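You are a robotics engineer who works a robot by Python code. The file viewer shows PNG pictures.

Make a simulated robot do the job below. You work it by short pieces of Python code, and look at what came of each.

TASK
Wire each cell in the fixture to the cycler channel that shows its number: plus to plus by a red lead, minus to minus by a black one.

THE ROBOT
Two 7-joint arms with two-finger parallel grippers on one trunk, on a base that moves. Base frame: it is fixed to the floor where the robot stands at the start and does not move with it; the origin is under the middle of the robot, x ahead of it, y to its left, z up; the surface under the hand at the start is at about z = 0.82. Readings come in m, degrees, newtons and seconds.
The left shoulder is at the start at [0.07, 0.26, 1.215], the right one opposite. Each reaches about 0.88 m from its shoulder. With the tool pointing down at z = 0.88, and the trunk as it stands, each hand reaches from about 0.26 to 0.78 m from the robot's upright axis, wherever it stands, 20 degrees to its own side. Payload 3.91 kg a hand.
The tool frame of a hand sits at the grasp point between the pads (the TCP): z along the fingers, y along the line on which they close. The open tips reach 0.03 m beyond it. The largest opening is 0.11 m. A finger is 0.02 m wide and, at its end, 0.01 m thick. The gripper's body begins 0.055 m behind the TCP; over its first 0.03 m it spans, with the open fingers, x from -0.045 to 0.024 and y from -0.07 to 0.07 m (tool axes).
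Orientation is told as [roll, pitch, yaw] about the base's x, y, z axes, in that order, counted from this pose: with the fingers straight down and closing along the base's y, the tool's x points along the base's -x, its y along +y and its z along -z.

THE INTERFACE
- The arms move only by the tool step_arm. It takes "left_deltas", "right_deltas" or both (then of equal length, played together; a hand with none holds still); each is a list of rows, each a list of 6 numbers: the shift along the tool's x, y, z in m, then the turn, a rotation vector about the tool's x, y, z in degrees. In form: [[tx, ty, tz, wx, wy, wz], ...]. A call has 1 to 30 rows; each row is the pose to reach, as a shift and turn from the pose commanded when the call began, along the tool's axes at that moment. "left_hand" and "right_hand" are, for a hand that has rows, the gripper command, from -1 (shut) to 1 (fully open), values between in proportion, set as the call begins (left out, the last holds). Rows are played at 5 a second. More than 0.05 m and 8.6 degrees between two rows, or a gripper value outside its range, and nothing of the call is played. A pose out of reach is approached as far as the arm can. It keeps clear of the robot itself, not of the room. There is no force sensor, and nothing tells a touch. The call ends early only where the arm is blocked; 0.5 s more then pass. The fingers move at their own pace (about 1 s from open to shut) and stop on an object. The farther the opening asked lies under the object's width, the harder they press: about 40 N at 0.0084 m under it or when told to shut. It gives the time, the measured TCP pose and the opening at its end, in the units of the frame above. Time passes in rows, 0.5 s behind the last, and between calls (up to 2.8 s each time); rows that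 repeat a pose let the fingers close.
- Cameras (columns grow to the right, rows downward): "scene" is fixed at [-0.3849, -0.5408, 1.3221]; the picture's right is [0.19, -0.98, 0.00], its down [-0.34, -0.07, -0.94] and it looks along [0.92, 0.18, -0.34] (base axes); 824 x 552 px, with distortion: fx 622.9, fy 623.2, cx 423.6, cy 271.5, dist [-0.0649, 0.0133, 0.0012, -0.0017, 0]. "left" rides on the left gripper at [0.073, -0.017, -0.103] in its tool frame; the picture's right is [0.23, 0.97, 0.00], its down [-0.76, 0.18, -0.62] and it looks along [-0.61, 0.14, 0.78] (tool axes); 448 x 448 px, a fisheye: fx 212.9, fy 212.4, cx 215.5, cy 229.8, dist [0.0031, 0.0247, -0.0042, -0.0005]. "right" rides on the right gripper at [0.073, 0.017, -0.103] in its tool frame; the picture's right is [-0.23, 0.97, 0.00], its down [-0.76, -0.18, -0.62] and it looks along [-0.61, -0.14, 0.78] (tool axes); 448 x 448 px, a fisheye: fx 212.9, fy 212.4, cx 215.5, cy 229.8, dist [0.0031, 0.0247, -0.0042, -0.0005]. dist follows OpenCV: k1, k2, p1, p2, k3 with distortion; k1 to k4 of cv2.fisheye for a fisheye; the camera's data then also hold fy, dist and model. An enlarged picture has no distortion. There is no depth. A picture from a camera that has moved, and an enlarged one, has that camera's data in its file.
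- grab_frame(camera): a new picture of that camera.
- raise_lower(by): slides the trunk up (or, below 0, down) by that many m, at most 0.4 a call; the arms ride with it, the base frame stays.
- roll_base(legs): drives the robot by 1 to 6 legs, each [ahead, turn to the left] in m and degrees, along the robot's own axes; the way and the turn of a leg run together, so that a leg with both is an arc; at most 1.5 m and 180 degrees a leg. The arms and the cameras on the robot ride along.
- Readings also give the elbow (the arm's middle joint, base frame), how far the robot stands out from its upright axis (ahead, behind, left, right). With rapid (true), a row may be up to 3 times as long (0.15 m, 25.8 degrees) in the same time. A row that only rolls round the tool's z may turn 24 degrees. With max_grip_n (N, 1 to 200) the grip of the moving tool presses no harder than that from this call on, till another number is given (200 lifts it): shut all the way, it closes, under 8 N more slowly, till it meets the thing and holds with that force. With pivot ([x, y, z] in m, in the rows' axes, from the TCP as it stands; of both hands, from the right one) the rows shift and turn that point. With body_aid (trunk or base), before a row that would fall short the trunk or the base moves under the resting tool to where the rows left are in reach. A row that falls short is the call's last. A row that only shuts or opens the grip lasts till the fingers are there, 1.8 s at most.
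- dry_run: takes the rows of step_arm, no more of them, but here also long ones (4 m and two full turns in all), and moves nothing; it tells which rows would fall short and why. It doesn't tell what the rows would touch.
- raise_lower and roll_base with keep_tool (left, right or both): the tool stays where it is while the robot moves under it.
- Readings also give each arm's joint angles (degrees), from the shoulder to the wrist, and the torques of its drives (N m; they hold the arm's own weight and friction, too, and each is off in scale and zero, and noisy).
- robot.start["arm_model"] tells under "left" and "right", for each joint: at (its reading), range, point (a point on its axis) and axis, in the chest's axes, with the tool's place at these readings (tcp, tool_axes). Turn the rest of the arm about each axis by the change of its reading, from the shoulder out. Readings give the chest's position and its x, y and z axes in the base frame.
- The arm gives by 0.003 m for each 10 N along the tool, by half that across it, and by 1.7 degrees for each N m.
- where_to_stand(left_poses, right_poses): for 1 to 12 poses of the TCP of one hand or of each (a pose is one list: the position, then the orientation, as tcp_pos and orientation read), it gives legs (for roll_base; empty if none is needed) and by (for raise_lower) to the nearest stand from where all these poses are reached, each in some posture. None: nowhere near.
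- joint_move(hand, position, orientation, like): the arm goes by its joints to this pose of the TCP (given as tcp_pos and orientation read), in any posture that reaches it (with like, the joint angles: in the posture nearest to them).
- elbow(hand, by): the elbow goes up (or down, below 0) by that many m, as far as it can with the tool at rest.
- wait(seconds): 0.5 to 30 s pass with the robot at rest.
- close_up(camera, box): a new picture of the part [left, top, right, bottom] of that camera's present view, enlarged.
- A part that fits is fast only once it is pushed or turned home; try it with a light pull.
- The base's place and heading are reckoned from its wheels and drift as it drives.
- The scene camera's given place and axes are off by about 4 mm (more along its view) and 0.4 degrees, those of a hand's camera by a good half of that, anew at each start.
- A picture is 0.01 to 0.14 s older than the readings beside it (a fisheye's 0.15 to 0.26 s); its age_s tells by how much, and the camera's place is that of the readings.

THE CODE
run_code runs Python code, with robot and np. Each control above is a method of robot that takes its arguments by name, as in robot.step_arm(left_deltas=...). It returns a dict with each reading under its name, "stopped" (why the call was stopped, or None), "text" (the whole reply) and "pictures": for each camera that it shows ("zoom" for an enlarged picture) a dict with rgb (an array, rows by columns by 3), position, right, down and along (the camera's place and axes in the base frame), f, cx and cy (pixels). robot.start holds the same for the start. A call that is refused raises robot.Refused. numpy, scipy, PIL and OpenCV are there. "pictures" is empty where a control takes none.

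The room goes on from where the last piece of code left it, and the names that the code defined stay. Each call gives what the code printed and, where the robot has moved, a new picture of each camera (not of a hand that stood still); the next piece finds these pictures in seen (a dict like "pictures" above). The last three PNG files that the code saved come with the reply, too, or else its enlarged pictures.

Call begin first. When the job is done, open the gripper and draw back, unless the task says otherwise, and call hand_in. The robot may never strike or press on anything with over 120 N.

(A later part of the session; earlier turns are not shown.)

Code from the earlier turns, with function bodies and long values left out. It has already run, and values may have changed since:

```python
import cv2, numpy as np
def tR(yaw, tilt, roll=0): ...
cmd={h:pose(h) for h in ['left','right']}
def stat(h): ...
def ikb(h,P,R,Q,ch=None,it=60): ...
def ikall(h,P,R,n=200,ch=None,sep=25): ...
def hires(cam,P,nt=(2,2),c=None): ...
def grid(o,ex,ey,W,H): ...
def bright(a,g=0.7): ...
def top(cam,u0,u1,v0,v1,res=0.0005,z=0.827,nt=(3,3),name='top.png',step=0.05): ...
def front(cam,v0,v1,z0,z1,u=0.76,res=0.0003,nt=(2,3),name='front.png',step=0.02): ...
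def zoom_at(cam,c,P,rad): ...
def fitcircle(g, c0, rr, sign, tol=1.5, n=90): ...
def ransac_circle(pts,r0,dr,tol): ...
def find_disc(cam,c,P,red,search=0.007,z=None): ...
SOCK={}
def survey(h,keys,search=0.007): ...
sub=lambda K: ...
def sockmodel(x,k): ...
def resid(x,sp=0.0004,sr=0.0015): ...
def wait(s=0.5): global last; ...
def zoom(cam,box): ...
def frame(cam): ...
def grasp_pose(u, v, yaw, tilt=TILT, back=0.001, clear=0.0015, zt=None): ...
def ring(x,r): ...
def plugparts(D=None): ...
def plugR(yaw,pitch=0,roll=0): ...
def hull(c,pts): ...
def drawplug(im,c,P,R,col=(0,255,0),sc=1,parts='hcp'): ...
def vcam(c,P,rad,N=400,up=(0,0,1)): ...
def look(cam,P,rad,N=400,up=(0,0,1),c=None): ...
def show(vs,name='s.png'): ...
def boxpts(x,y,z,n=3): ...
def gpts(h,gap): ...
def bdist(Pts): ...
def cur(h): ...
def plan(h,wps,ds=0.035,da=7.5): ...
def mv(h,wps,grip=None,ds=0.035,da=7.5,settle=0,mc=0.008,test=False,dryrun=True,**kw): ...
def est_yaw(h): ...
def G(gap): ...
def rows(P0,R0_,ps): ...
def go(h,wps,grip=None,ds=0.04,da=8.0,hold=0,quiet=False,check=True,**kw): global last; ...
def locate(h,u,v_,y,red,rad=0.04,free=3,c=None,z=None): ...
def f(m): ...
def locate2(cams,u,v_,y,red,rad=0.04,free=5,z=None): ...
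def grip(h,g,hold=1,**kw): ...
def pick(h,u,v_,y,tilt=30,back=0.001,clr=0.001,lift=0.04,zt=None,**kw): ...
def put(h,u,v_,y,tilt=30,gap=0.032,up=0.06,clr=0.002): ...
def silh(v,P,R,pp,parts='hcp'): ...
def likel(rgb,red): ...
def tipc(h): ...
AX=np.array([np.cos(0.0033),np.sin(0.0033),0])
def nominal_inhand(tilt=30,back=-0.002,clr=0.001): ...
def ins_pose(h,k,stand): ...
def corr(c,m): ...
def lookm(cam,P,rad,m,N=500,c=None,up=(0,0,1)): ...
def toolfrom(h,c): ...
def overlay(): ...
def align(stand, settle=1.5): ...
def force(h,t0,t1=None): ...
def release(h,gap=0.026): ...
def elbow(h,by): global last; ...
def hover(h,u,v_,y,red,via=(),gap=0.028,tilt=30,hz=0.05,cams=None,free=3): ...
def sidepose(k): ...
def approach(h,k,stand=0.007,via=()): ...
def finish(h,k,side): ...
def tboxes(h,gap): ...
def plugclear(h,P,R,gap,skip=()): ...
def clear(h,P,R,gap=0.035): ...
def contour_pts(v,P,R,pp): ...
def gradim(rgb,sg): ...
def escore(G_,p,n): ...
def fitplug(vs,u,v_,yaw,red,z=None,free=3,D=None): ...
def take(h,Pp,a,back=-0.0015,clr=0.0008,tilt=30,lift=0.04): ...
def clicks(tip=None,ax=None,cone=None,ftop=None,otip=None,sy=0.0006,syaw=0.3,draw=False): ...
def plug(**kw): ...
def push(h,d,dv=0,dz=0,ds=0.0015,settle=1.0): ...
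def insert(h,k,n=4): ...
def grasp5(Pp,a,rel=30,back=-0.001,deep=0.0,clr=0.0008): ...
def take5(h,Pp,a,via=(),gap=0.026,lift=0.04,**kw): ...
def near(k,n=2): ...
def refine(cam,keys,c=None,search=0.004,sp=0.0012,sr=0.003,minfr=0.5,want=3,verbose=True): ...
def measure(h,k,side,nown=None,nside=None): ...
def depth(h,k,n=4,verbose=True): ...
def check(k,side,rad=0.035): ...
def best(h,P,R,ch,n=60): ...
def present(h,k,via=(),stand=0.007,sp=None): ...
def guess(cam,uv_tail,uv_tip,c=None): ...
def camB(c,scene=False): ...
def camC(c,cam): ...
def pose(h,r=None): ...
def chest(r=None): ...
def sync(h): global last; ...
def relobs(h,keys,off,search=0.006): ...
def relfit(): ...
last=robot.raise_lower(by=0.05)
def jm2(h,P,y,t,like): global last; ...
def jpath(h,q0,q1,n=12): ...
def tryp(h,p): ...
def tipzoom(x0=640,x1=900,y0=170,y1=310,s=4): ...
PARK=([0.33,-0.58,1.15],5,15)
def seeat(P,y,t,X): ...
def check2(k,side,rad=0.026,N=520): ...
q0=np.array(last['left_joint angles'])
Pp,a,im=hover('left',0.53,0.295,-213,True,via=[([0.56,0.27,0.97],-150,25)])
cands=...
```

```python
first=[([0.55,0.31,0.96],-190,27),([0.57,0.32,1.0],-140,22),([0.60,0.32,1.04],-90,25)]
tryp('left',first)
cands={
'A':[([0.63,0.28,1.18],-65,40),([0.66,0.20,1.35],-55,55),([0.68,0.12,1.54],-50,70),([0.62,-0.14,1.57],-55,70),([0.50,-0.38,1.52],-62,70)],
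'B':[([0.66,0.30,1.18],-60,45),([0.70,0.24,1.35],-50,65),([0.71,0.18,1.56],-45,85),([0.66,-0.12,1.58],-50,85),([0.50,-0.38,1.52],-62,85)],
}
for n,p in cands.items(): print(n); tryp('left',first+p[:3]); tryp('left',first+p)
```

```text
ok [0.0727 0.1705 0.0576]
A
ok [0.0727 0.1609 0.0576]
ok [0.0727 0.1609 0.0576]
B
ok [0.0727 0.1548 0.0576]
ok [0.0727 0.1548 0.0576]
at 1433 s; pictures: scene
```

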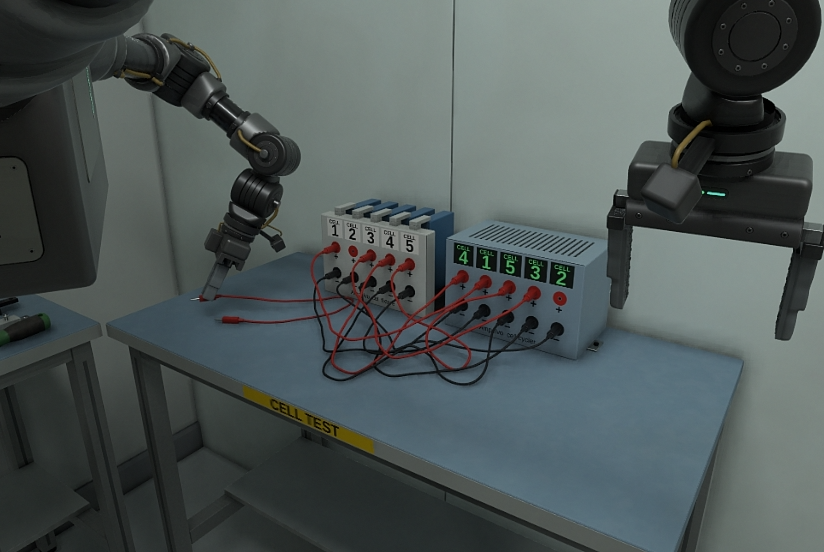

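```python
p=cands['A']
mv('left',first,ds=0.015,da=5); mv('left',p[:1],ds=0.015,da=5,settle=1.0); print(stat('left'))
show([bright(look('scene',[0.62,0.22,0.92],0.22,N=600)['rgb']),bright(look('right',[0.62,0.22,0.92],0.22,N=600)['rgb'])])
```

```text
left P=[0.6293 0.2793 1.1796] ytr=[-65.   40.    0.2] gap=0.0108 q=[92, 110, -78, 121, -64, 20, 76] el=[0.35 0.55 1.33]
at 1443 s; pictures: scene, left, s.png
```

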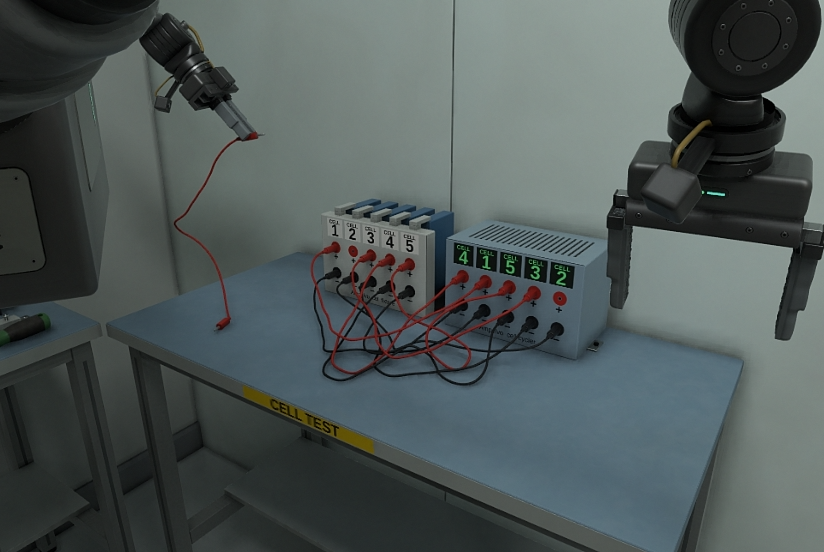

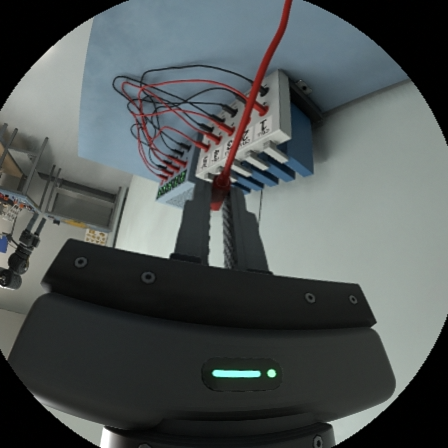

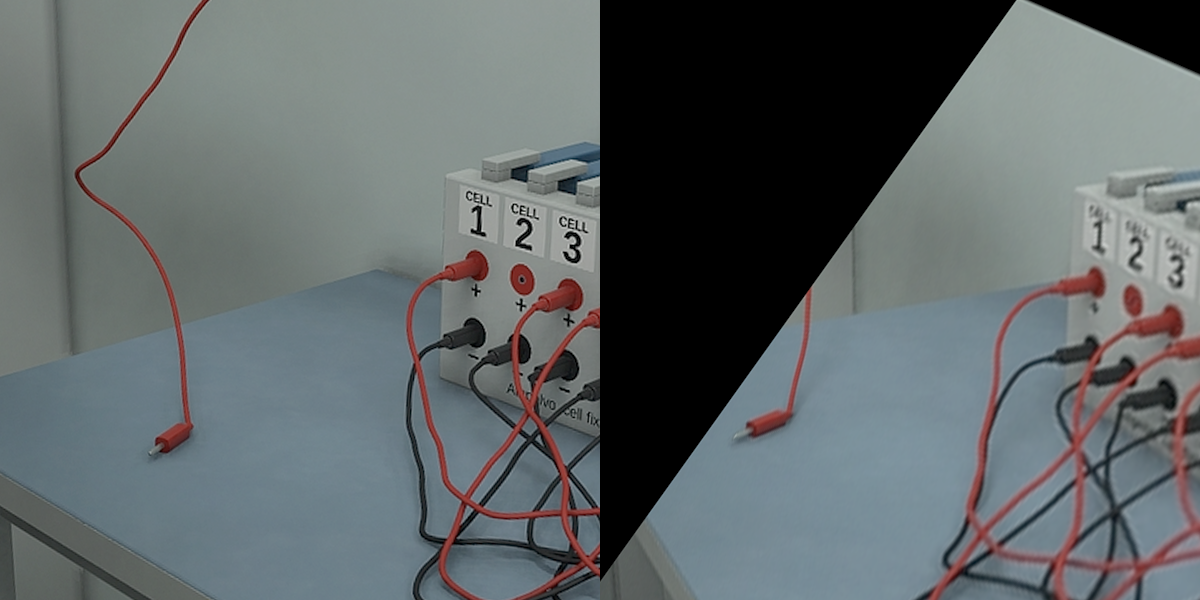

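```python
k=('C',4,'r'); P,y,t=ins_pose('left',k,0.007); app=[(P+[-0.05,0,0.03],y,t),(P,y,t),(P+[0.028,0,0],y,t)]
p=[([0.65,0.26,1.36],-55,55),([0.68,0.22,1.58],-50,75),([0.63,-0.12,1.59],-55,75),([0.50,-0.38,1.52],-62,72)]
if tryp('left',p):
    mv('left',p,ds=0.014,da=4,settle=3.0); print(stat('left'))
    for n,lay in dict(A=[([0.50,-0.38,1.415],-62,68),([0.53,-0.25,1.35],-56,62),([0.59,-0.12,1.20],-42,52),([0.63,-0.12,1.06],-25,40)],
                      B=[([0.50,-0.38,1.415],-62,72),([0.53,-0.25,1.35],-56,72),([0.60,-0.12,1.20],-35,62),([0.63,-0.12,1.06],-18,44)]).items():
        print(n); tryp('left',lay); tryp('left',lay+app)
```

```text
DRY 16 left hand would fall short: row 13, 14, 15, 16 (row 13: joint 2 at its end (1 is at the shoulder); short by 0.005 m and 0.0 degrees; another posture of the arm reaches the last pose; with body_aid the robot looks for a place from which the rows are in reach)
at 1443 s; pictures: scene
```

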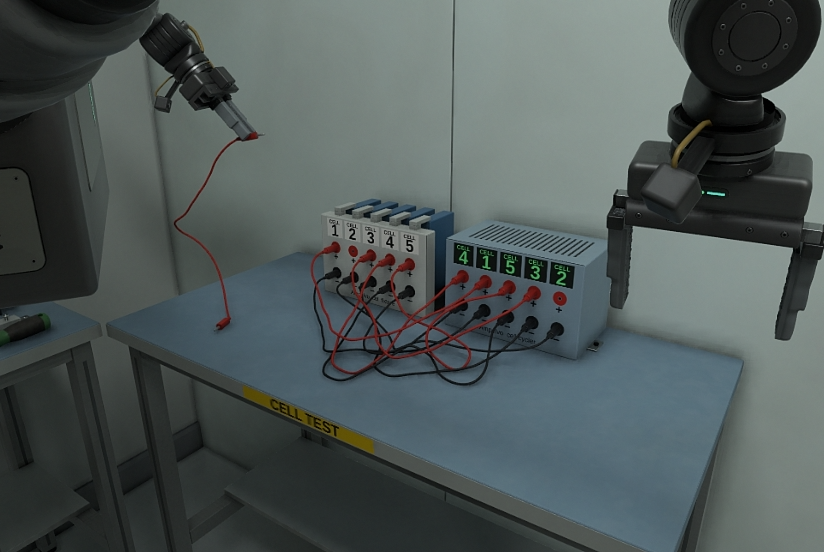

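```python
carry=dict(
A=[([0.66,0.22,1.35],-55,55),([0.68,0.16,1.54],-50,70),([0.62,-0.14,1.57],-55,70),([0.50,-0.38,1.52],-62,70)],
B=[([0.66,0.24,1.35],-52,55),([0.68,0.20,1.53],-45,62),([0.63,-0.12,1.57],-50,62),([0.50,-0.38,1.52],-60,62)],
C=[([0.69,0.25,1.35],-50,65),([0.71,0.20,1.56],-45,85),([0.66,-0.12,1.58],-50,85),([0.50,-0.38,1.52],-62,85)])
layA=[([0.50,-0.38,1.415],-62,66),([0.53,-0.25,1.35],-56,60),([0.59,-0.12,1.20],-42,52),([0.63,-0.12,1.06],-25,40)]
for n,p in carry.items():
    print(n)
    if tryp('left',p) and tryp('left',p+layA): tryp('left',p+layA+app)
```

```text
A
ok [0.2297 0.2038 0.3582]
DRY 24 left hand would fall short: row 19, 20, 21, 22, 23, 24 (row 19: joint 5, 7 at its end (1 is at the shoulder); short by 0.028 m and 2.0 degrees; another posture of the arm reaches the last pose; with body_aid the robot looks for a place from which the rows are in reach)
B
DRY 16 left hand would fall short: row 12, 13, 14, 15, 16 (row 12: joint 2 at its end (1 is at the shoulder); short by 0.02 m and 1.0 degrees; another posture of the arm reaches the last pose; with body_aid the robot looks for a place from which the rows are in reach)
C
ok [0.2162 0.1974 0.3585]
DRY 26 left hand would fall short: row 21, 22, 23, 24, 25, 26 (row 21: joint 5, 7 at its end (1 is at the shoulder); short by 0.058 m and 5.0 degrees; another posture of the arm reaches the last pose; with body_aid the robot looks for a place from which the rows are in reach)
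at 1443 s; pictures: scene
```

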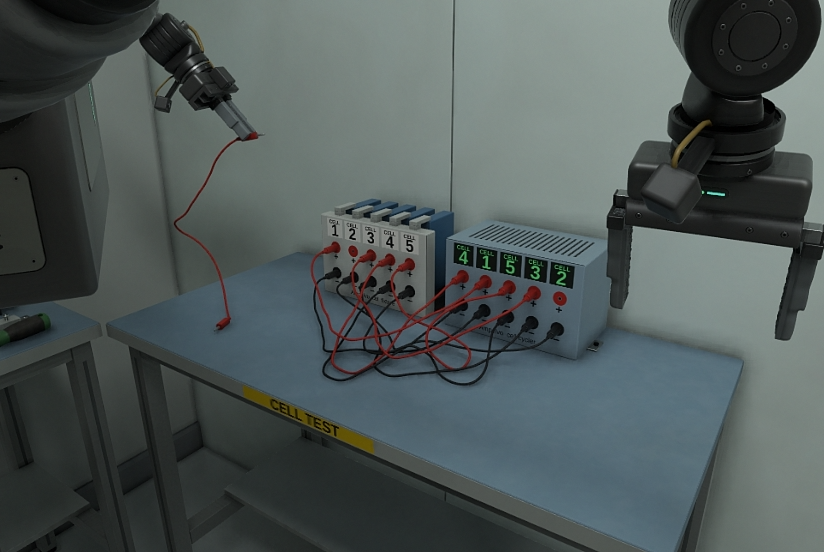

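```python
p=carry['A']
mv('left',p[:2],ds=0.012,da=4); print(stat('left'))
if tryp('left',p[2:]): mv('left',p[2:],ds=0.014,da=4,settle=2.0)
print(stat('left'))
for q,el,mg in ikall('left',*cmd['left'])[:10]: print('   ',q.round(0),el.round(2),round(mg,1))
```

```text
left P=[0.6791 0.1599 1.5421] ytr=[-50.   70.2   0.2] gap=0.0108 q=[143, 77, -74, 107, -82, 11, 114] el=[0.49 0.46 1.42]
ok [0.2357 0.2347 0.679 ]
left P=[ 0.5008 -0.3788  1.5196] ytr=[-61.8  70.4   0.2] gap=0.0108 q=[132, 7, -86, 91, -61, -19, 151] el=[0.49 0.04 1.58]
    [131.   6. -85.  90. -62. -19. 150.] [0.49 0.05 1.58] 21.8
    [ 147.    4. -111.   93.  -40.   -9.  163.] [0.43 0.07 1.64] 9.1
    [  88.  -19.  -40.   88.   72. -111.  -35.] [ 0.47 -0.12  1.34] 3.6
    [116.   2. -59.  86. -82. -34. 140.] [ 0.52 -0.    1.51] 2.1
    [  82.  -23.  -30.   93.   47. -106.  -21.] [ 0.45 -0.13  1.31] 0.0
at 1463 s; pictures: scene, left
```

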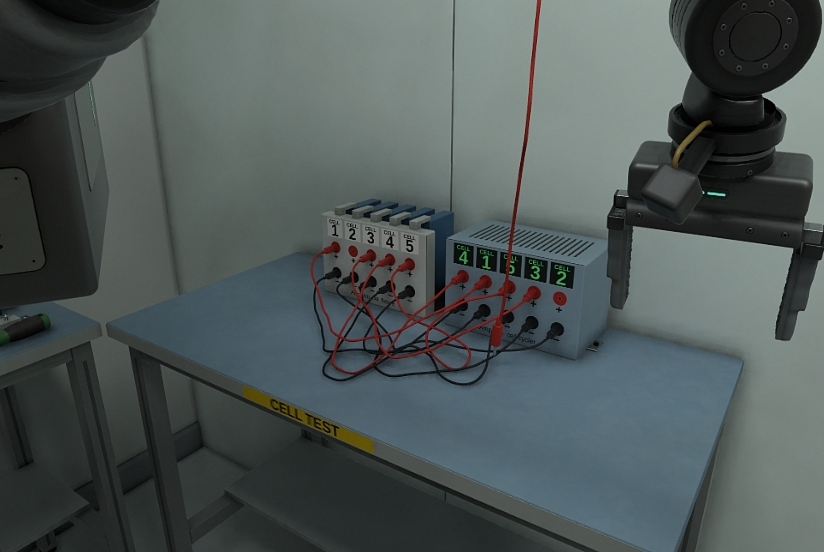

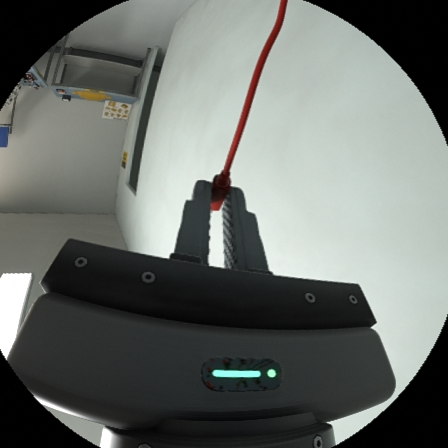

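```python
lay=[([0.50,-0.38,1.415],-62,66),([0.53,-0.25,1.35],-60,60),([0.59,-0.11,1.20],-55,50),([0.63,-0.09,1.06],-48,44)]
if tryp('left',lay):
    wait(4); mv('left',lay[:1],ds=0.012,settle=0.5); mv('left',lay[1:],ds=0.018,da=5,settle=1.0)
print(stat('left'))
for P_,y_,t_ in [([0.66,-0.24,1.0],-40,48),([0.66,-0.27,1.0],-30,45)]:
    print(P_,y_,t_); tryp('left',[(P_,y_,t_)])
    for q,el,mg in ikall('left',P_,tR(y_,t_))[:10]: print('   ',q.round(0),el.round(2),round(mg,1))
top('right',0.42,0.78,-0.55,0.05,res=0.0007);
```

```text
ok [0.1265 0.1145 0.2102]
left P=[ 0.6311 -0.0909  1.0602] ytr=[-47.8  44.1  -0.1] gap=0.0108 q=[88, 48, -103, 126, -50, -46, 136] el=[0.62 0.26 1.31]
[0.66, -0.24, 1.0] -40 48
ok [0.0593 0.0709 0.1512]
    [ 43.  21. -47.  97. -42. -69.  85.] [0.53 0.14 1.08] 42.5
    [ 71.  26. -89.  97. -45. -56. 126.] [0.6  0.13 1.22] 38.7
    [ 33.  14. -35.  98. -27. -73.  58.] [0.48 0.13 1.03] 37.1
    [ 27.   8. -29.  99.  -7. -74.  31.] [0.43 0.11 1.01] 30.5
    [  87.   21. -115.   97.  -39.  -49.  144.] [0.61 0.09 1.3 ] 27.5
    [ 24.  -1. -24.  99.  16. -74.   1.] [0.39 0.08 1.  ] 22.5
    [ 22. -13. -16.  97.  37. -70. -32.] [0.34 0.02 1.  ] 10.4
[0.66, -0.27, 1.0] -30 45
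ok [0.0564 0.0708 0.1504]
    [ 48.  13. -49.  88. -48. -77.  98.] [0.53 0.09 1.09] 36.0
    [ 41.  11. -44.  91. -24. -80.  70.] [0.5  0.09 1.06] 34.0
    [ 37.   9. -44.  92.   2. -81.  44.] [0.47 0.09 1.04] 31.6
    [ 35.   4. -44.  90.  30. -80.  16.] [0.45 0.07 1.03] 26.9
    [ 62.  16. -69.  86. -62. -66. 129.] [0.57 0.07 1.16] 21.9
    [ 32.  -5. -37.  87.  54. -74. -16.] [0.41 0.02 1.03] 17.8
    [  81.   14. -100.   86.  -59.  -51.  154.] [0.59 0.04 1.26] 17.7
    [ 30. -18. -21.  85.  63. -64. -42.] [ 0.35 -0.03  1.03] 4.9
    [  94.    6. -125.   88.  -49.  -39.  172.] [ 0.58 -0.    1.34] 0.1
at 1480 s; pictures: scene, left, top.png
```

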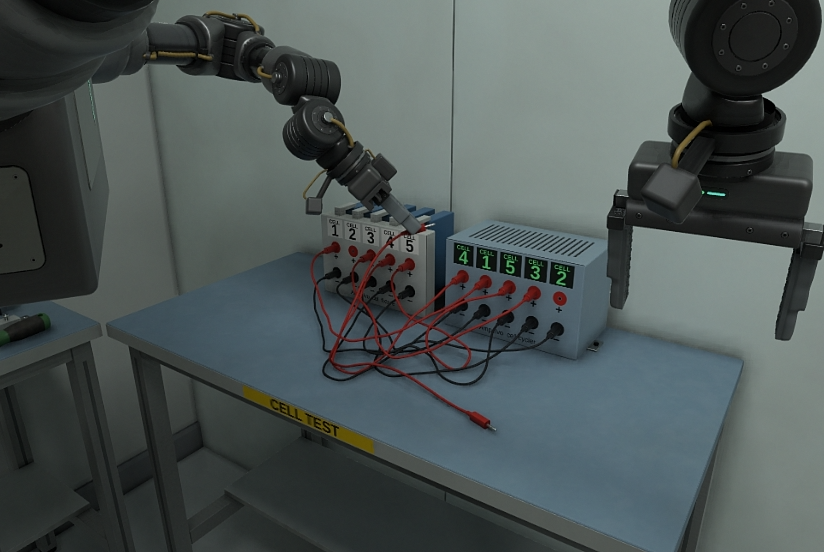

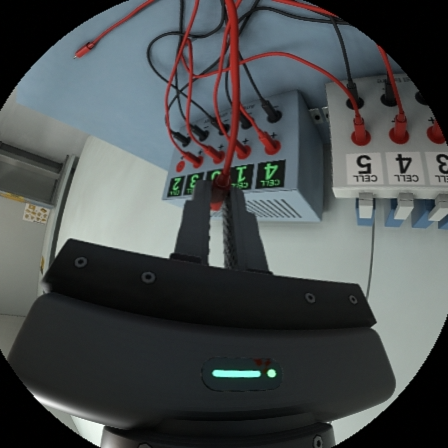

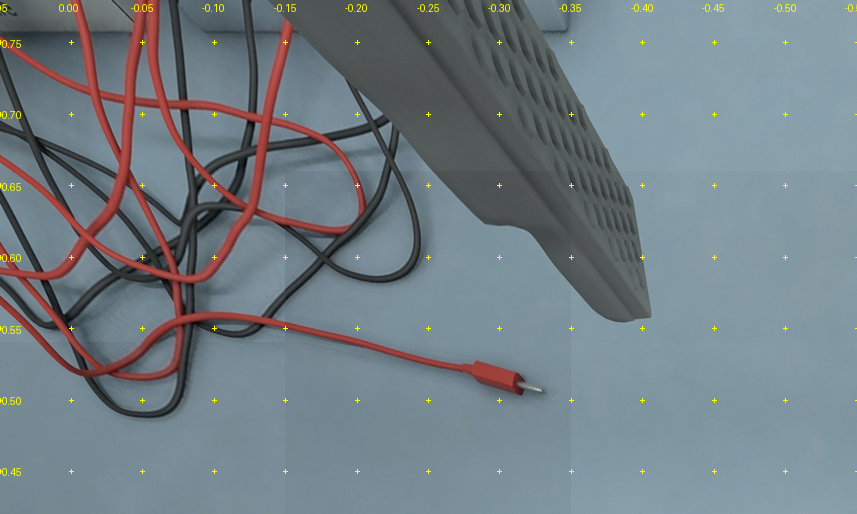

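```python
mv('left',[([0.645,-0.26,1.03],-35,46)],ds=0.02,da=5); print(stat('left'))
elbow('left',-0.22)
tryp('left',app)
```

```text
left P=[ 0.6452 -0.2615  1.0293] ytr=[-34.8  45.8   0. ] gap=0.0108 q=[86, 16, -103, 95, -60, -49, 158] el=[0.6  0.06 1.29]
left P=[ 0.645  -0.2614  1.0294] ytr=[-35.   45.7  -0. ] gap=0.0108 q=[44, 10, -37, 94, -65, -80, 100] el=[0.51 0.08 1.08] None
ok [0.0237 0.0005 0.1003]
at 1484 s; pictures: scene, left
```

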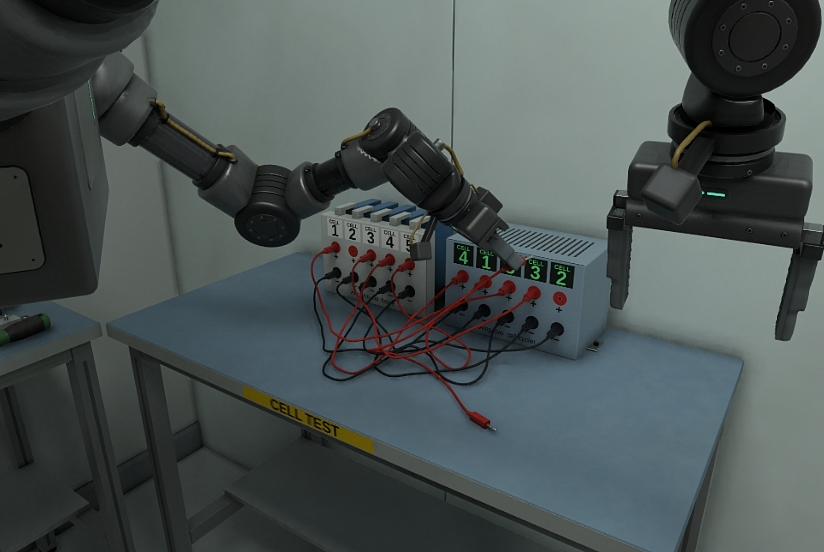

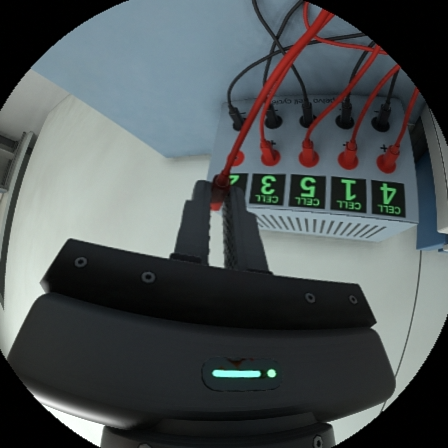

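```python
k=('C',4,'r'); approach('left',k); sync('right')
for w in [([0.60,-0.50,1.03],55,28),([0.59,-0.49,1.03],52,28),([0.58,-0.48,1.03],48,30),([0.57,-0.47,1.03],45,30)]:
    print(w,seeat(*w,SOCK[k]-AX*0.01))
    if tryp('right',[w]): mv('right',[w],grip=1,settle=1.5); break
print(stat('right')); measure('left',k,'right'); tipzoom()
```

```text
left P=[ 0.7116 -0.3098  0.9524] ytr=[ 0.4 29.8  0.2] gap=0.0108 q=[59, -5, -44, 42, -37, -77, 103] el=[ 0.5  -0.04  1.16]
([0.6, -0.5, 1.03], 55, 28) (array([226., 225.]), array([-0.233, -0.272,  0.164]))
ok [0.2318 0.1983 0.1775]
right P=[ 0.5991 -0.5002  1.0305] ytr=[55.1 27.9  0.1] gap=0.1098 q=[89, 2, -132, 25, -40, 57, 55] el=[ 0.3  -0.45  1.3 ]
left discs ['C2r', 'C4k', 'C3k'] corr [ 0.7 -0.4  0.5  0.3  0.7  0.3] res 0.4
right discs ['C4r', 'C4k'] corr [-0.4 -0.1 -0.3  0.7 -0.9  0.4] res 0.1
tool-cmd [ 1.6 -0.9  0.4] [ 0.32 29.73  0.14] tip-sock [-5.5 -0.8  0.2]
at 1494 s; pictures: scene, right, left, s.png, tz.png
```

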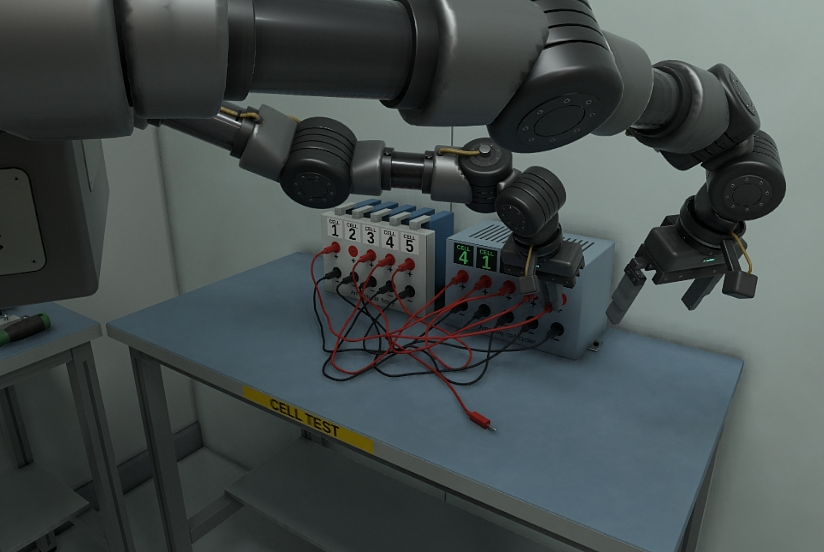

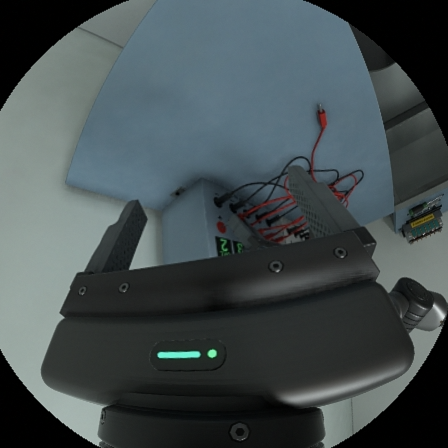

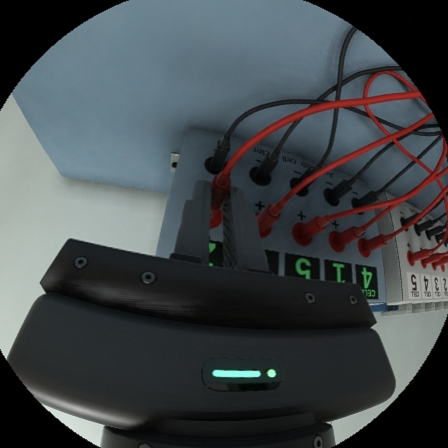

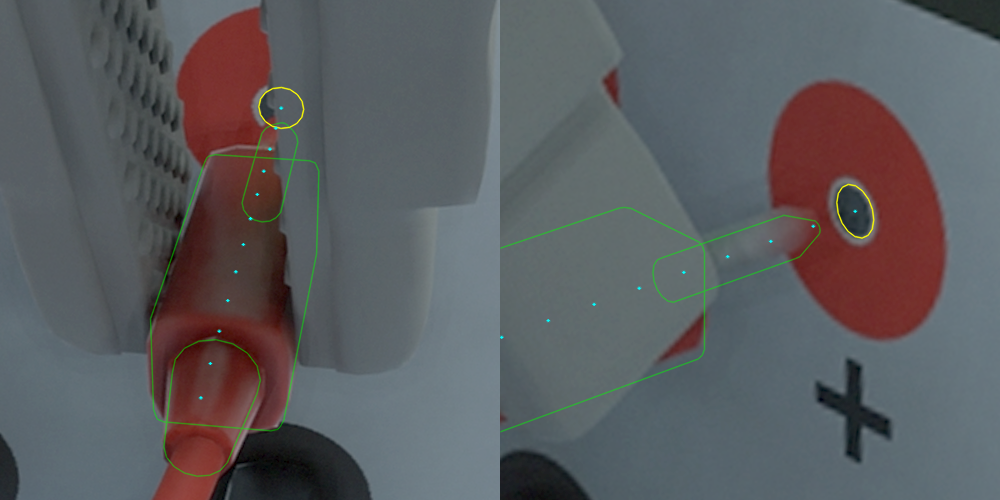

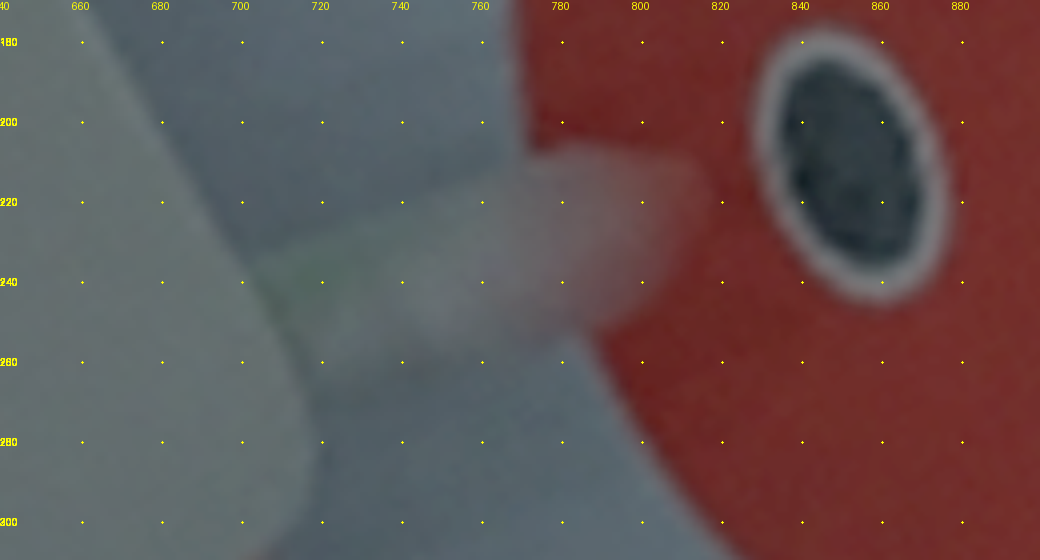

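```python
plug(tip=(815,219),ax=(730,247),cone=(199,448),ftop=147)
```

```text
dx [-0.15 -0.17 -0.61  0.77  0.02] res [-0.3 -0.4 -0.8 -0.2 -0.  -0.7 -0.3 -0.  -0.1  0.1  0.1] p [ 0.9  0.4 29.2]
tip-sock [-5.67 -0.97  1.27] yaw,pitch [0.3 0.5]
tip mm [[-2.5, 0.3, -0.0], [5.5, -0.1, 0.2], [10.8, -0.0, 0.2], [17.1, -0.1, 0.2], [17.3, -0.1, 0.2], [17.3, -0.1, 0.2]] lag [2.8 4.6 6.5]
seated 17.3, after light pull 17.3 (pull 1.2 mm)
right discs ['C4k'] corr [-0.3 -0.2 -0.   0.6 -0.9 -0.1] res 0.0
scene discs ['C4k'] corr [ 0. -0. -0.  0.  0. -0.] res 0.0
at 1514 s; pictures: scene, left, s.png
```

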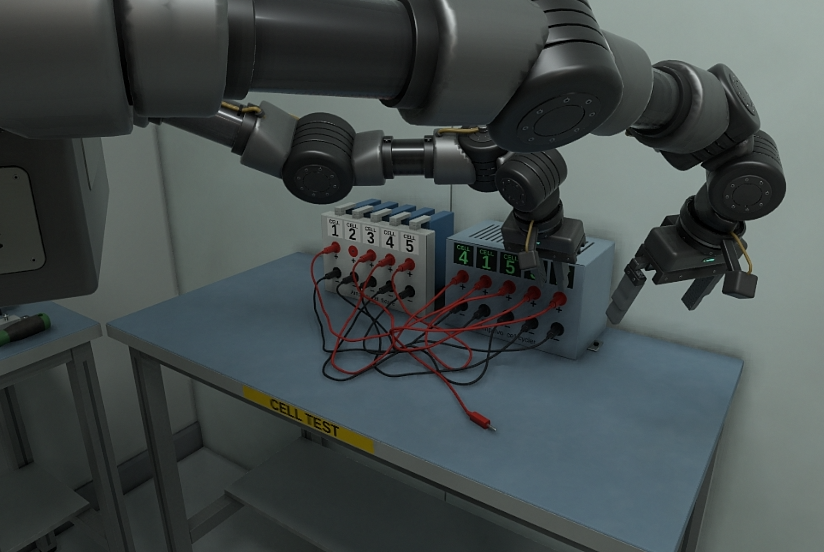

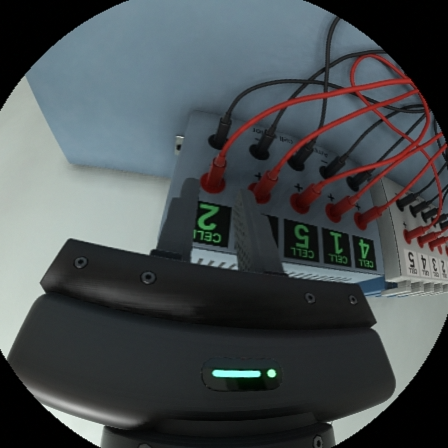

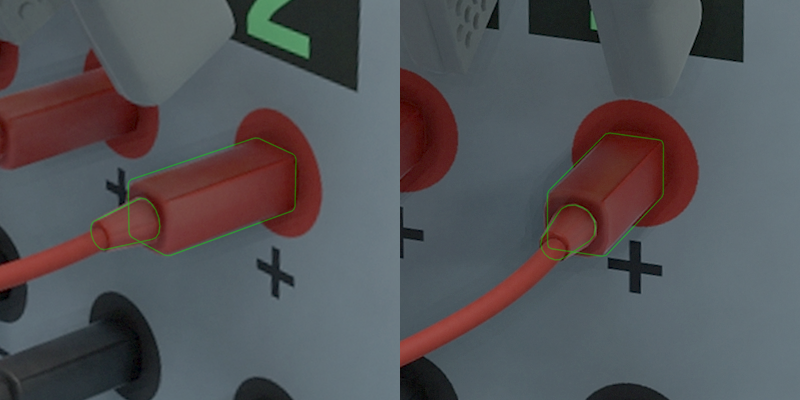

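```python
mv('right',[([0.50,-0.53,1.10],30,20),PARK])
mv('left',[([0.62,-0.24,1.03],-15,30),([0.60,-0.17,1.02],-30,22)],settle=1.2); print(stat('left'))
top('left',0.44,0.78,-0.40,0.10,res=0.0005,z=0.84);
```

```text
left P=[ 0.6005 -0.1695  1.0201] ytr=[-30.   22.3  -0.1] gap=0.0257 q=[26, -5, -14, 109, -11, -114, 25] el=[0.39 0.06 1.  ]
at 1521 s; pictures: scene, right, left, top.png
```

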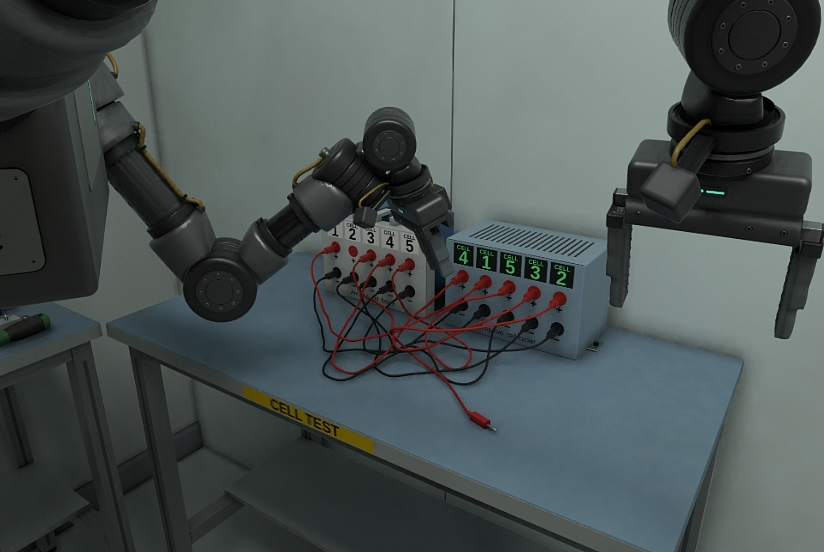

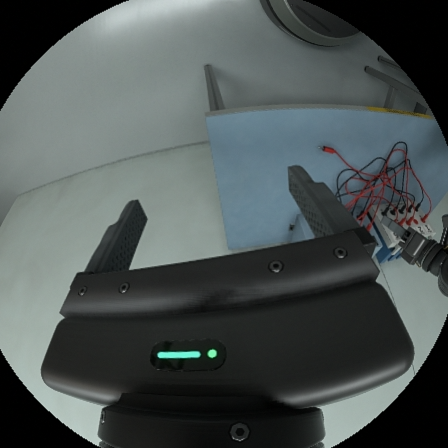

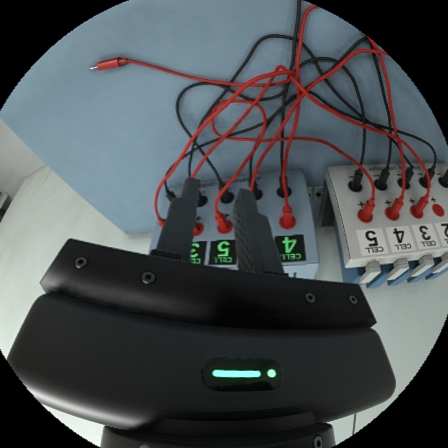

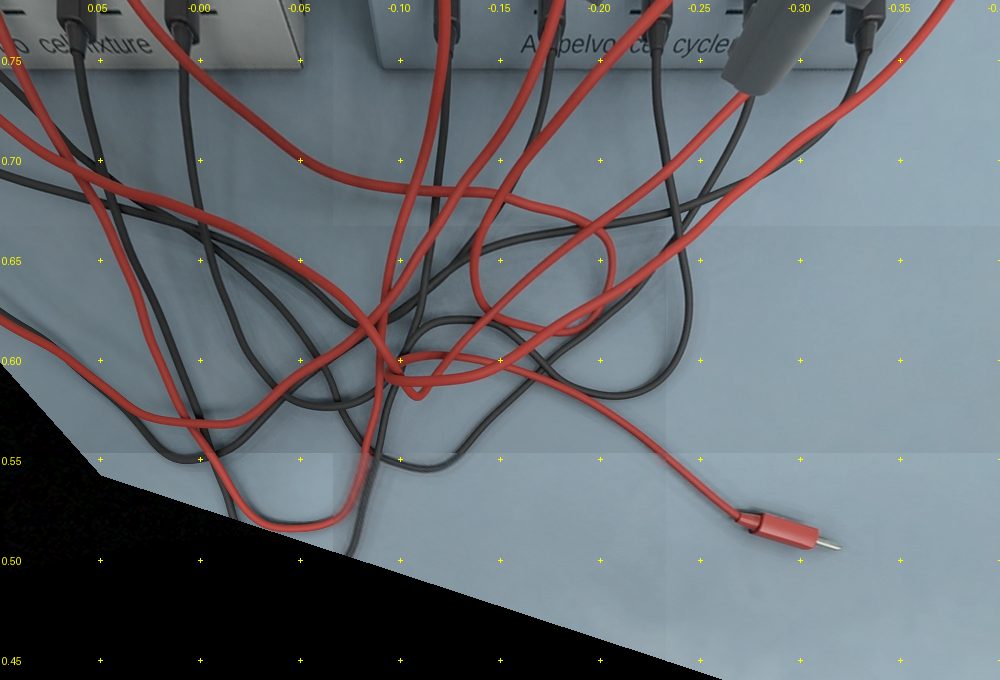

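```python
C_=[0.585,-0.115,0.85]
show([bright(look('left',C_,0.07,N=520)['rgb']),bright(look('scene',C_,0.07,N=520)['rgb']),bright(look('right',C_,0.07,N=520)['rgb'])])
```

```text
at 1521 s; pictures: s.png
```

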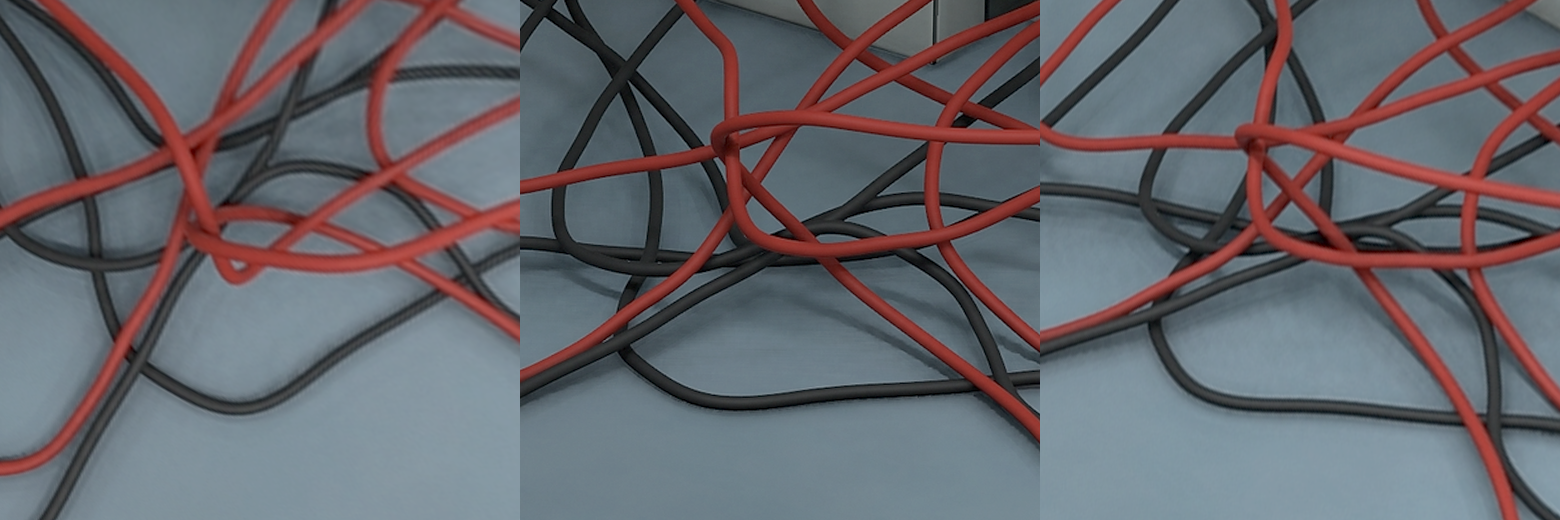

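```python
Pp,a,im=hover('left',0.515,-0.298,-105,True,via=[([0.57,-0.24,0.98],-45,30)]); show([im])
```

```text
DRY 11 left hand would fall short: row 6, 7, 8, 9, 10, 11 (row 6: the arm would meet the robot's body; short by 0.006 m and 4.0 degrees; another posture of the arm reaches the last pose; with body_aid the robot looks for a place from which the rows are in reach)
Traceback (most recent call last):
  File "code203", line 1, in <module>
    Pp,a,im=hover('left',0.515,-0.298,-105,True,via=[([0.57,-0.24,0.98],-45,30)]); show([im])
            ~~~~~^^^^^^^^^^^^^^^^^^^^^^^^^^^^^^^^^^^^^^^^^^^^^^^^^^^^^^^^^^^^^^^^
  File "code63", line 4, in hover
    mv(h,list(via)+[(P+[0,0,hz],y,tilt)],grip=G(gap),settle=1.2); print(stat(h))
    ~~^^^^^^^^^^^^^^^^^^^^^^^^^^^^^^^^^^^^^^^^^^^^^^^^^^^^^^^^^^
  File "code24", line 39, in mv
    if not t.startswith('every'): print('DRY',len(sub_),t); raise Stop()
                                                            ^^^^^^^^^^^^
Stop
at 1521 s; pictures: scene
```

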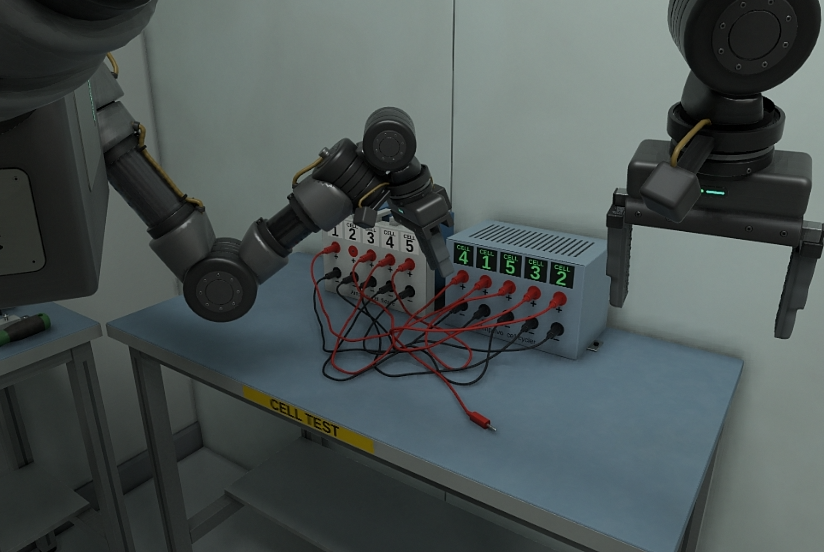

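```python
P,R=grasp_pose(0.515,-0.298,-105,30); end=[(P+[0,0,0.05],-105,30),(P,-105,30)]
cands=dict(A=[([0.62,-0.27,1.0],-20,32),([0.56,-0.31,0.95],-55,32)],B=[([0.63,-0.28,0.99],-20,42),([0.58,-0.32,0.95],-55,40)],C=[([0.63,-0.30,0.98],-25,45),([0.60,-0.34,0.94],-70,40)])
for n,p in cands.items():
    print(n)
    if tryp('left',p+end):
        mv('left',p); print(stat('left')); Pp,a,im=hover('left',0.515,-0.298,-105,True); show([im]); break
```

```text
A
DRY 17 left hand would fall short: row 11 (row 11: the arm would meet the robot's body; short by 0.009 m and 7.0 degrees; another posture of the arm reaches the last pose; with body_aid the robot looks for a place from which the rows are in reach)
B
ok [0.0604 0.0993 0.0015]
left P=[ 0.5791 -0.3203  0.9496] ytr=[-55.   40.2  -0.2] gap=0.0257 q=[31, 1, -32, 88, -30, -71, 43] el=[0.42 0.06 1.02]
left P=[ 0.519  -0.2818  0.9038] ytr=[-104.9   30.2    0. ] gap=0.0277 q=[39, 3, -28, 74, -84, -49, 41] el=[0.47 0.05 1.05]
plug [ 0.5164 -0.3016  0.8269] [-107.2    0.     0. ] 1.23
at 1526 s; pictures: scene, left, s.png
```

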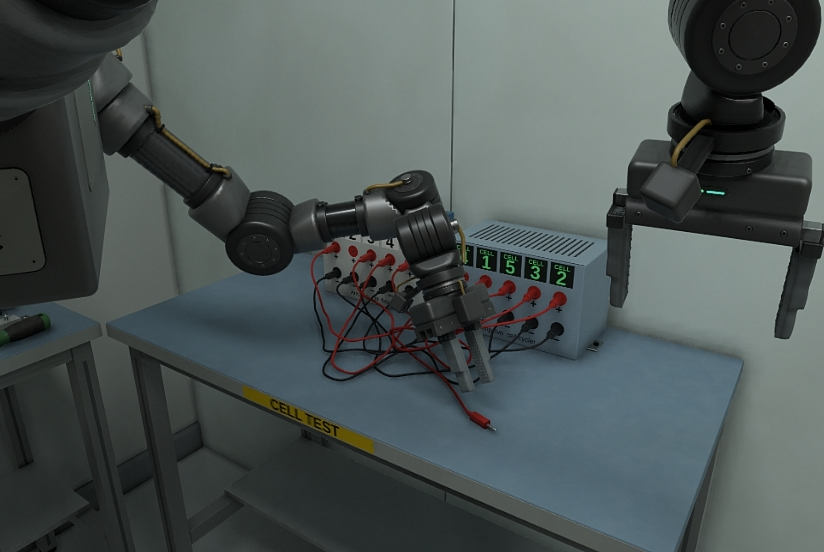

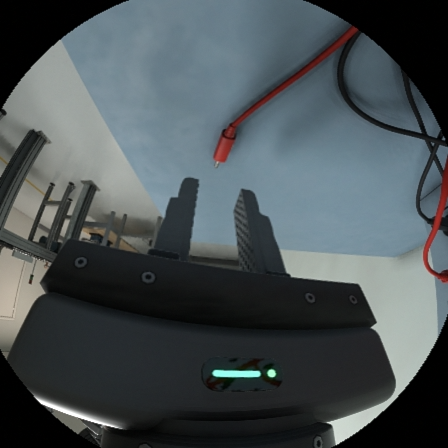

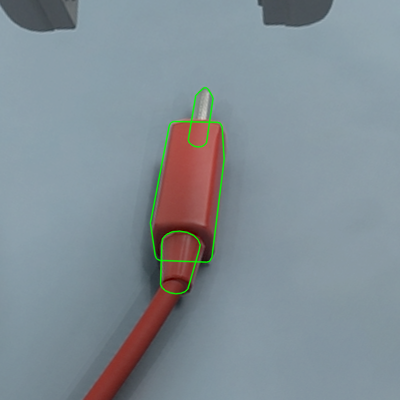

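```python
take('left',Pp,a,back=-0.001,clr=0.001,lift=0.03)
k=('F',1,'r'); P,y,t=ins_pose('left',k,0.007); app=[(P+[-0.05,0,0.03],y,t),(P,y,t)]
cands=dict(
A=[([0.47,-0.27,0.89],-90,30),([0.43,-0.20,0.89],-80,30),([0.42,-0.10,0.89],-75,30)],
B=[([0.47,-0.27,0.89],-75,30),([0.43,-0.20,0.89],-55,30),([0.42,-0.10,0.89],-45,30)],
C=[([0.47,-0.27,0.89],-105,25),([0.43,-0.20,0.89],-110,20),([0.42,-0.10,0.89],-115,20)])
for n,p in cands.items(): print(n); tryp('left',p)
```

```text
at [-0.0003  0.0003 -0.001 ]
gap 0.0107
left P=[ 0.5216 -0.2883  0.8832] ytr=[-107.5   30.4   -0.1] gap=0.0107 q=[40, 5, -34, 69, -76, -43, 36] el=[0.48 0.06 1.06]
A
ok [0.0922 0.229  0.0332]
B
ok [0.0913 0.2227 0.0323]
C
ok [0.099  0.2355 0.0341]
at 1532 s; pictures: scene, left
```

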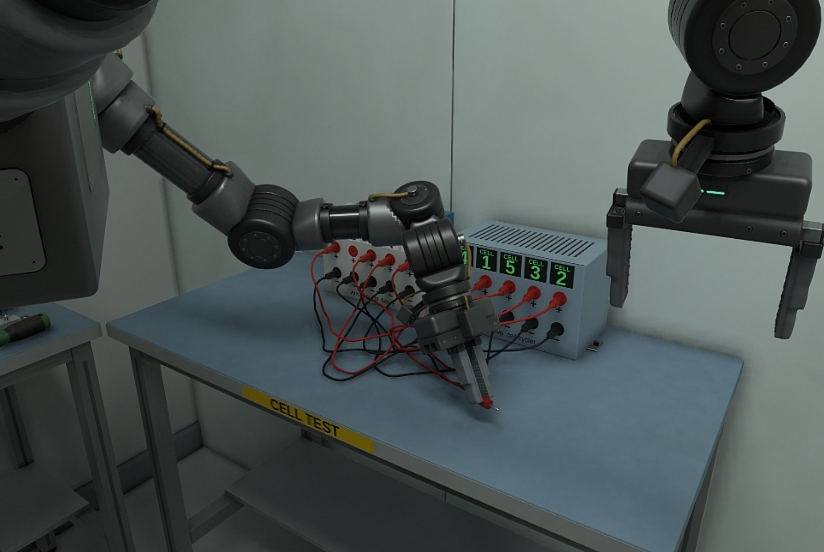

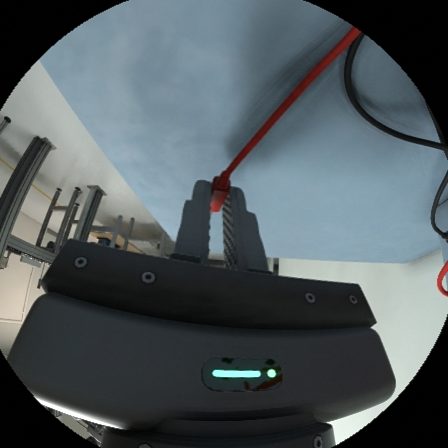

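```python
mv('left',cands['C'],ds=0.012,da=4,settle=1.0); print(stat('left'))
mv('right',[([0.52,-0.42,1.05],50,25)],settle=1.2)
C_=[0.56,-0.11,0.85]
show([bright(look('scene',C_,0.13,N=600)['rgb']),bright(look('right',C_,0.13,N=600)['rgb'])])
```

```text
left P=[ 0.4217 -0.1006  0.8902] ytr=[-114.9   20.1    0.1] gap=0.0107 q=[54, 32, -82, 119, -71, -31, 80] el=[0.57 0.19 1.13]
at 1542 s; pictures: scene, right, left, s.png
```

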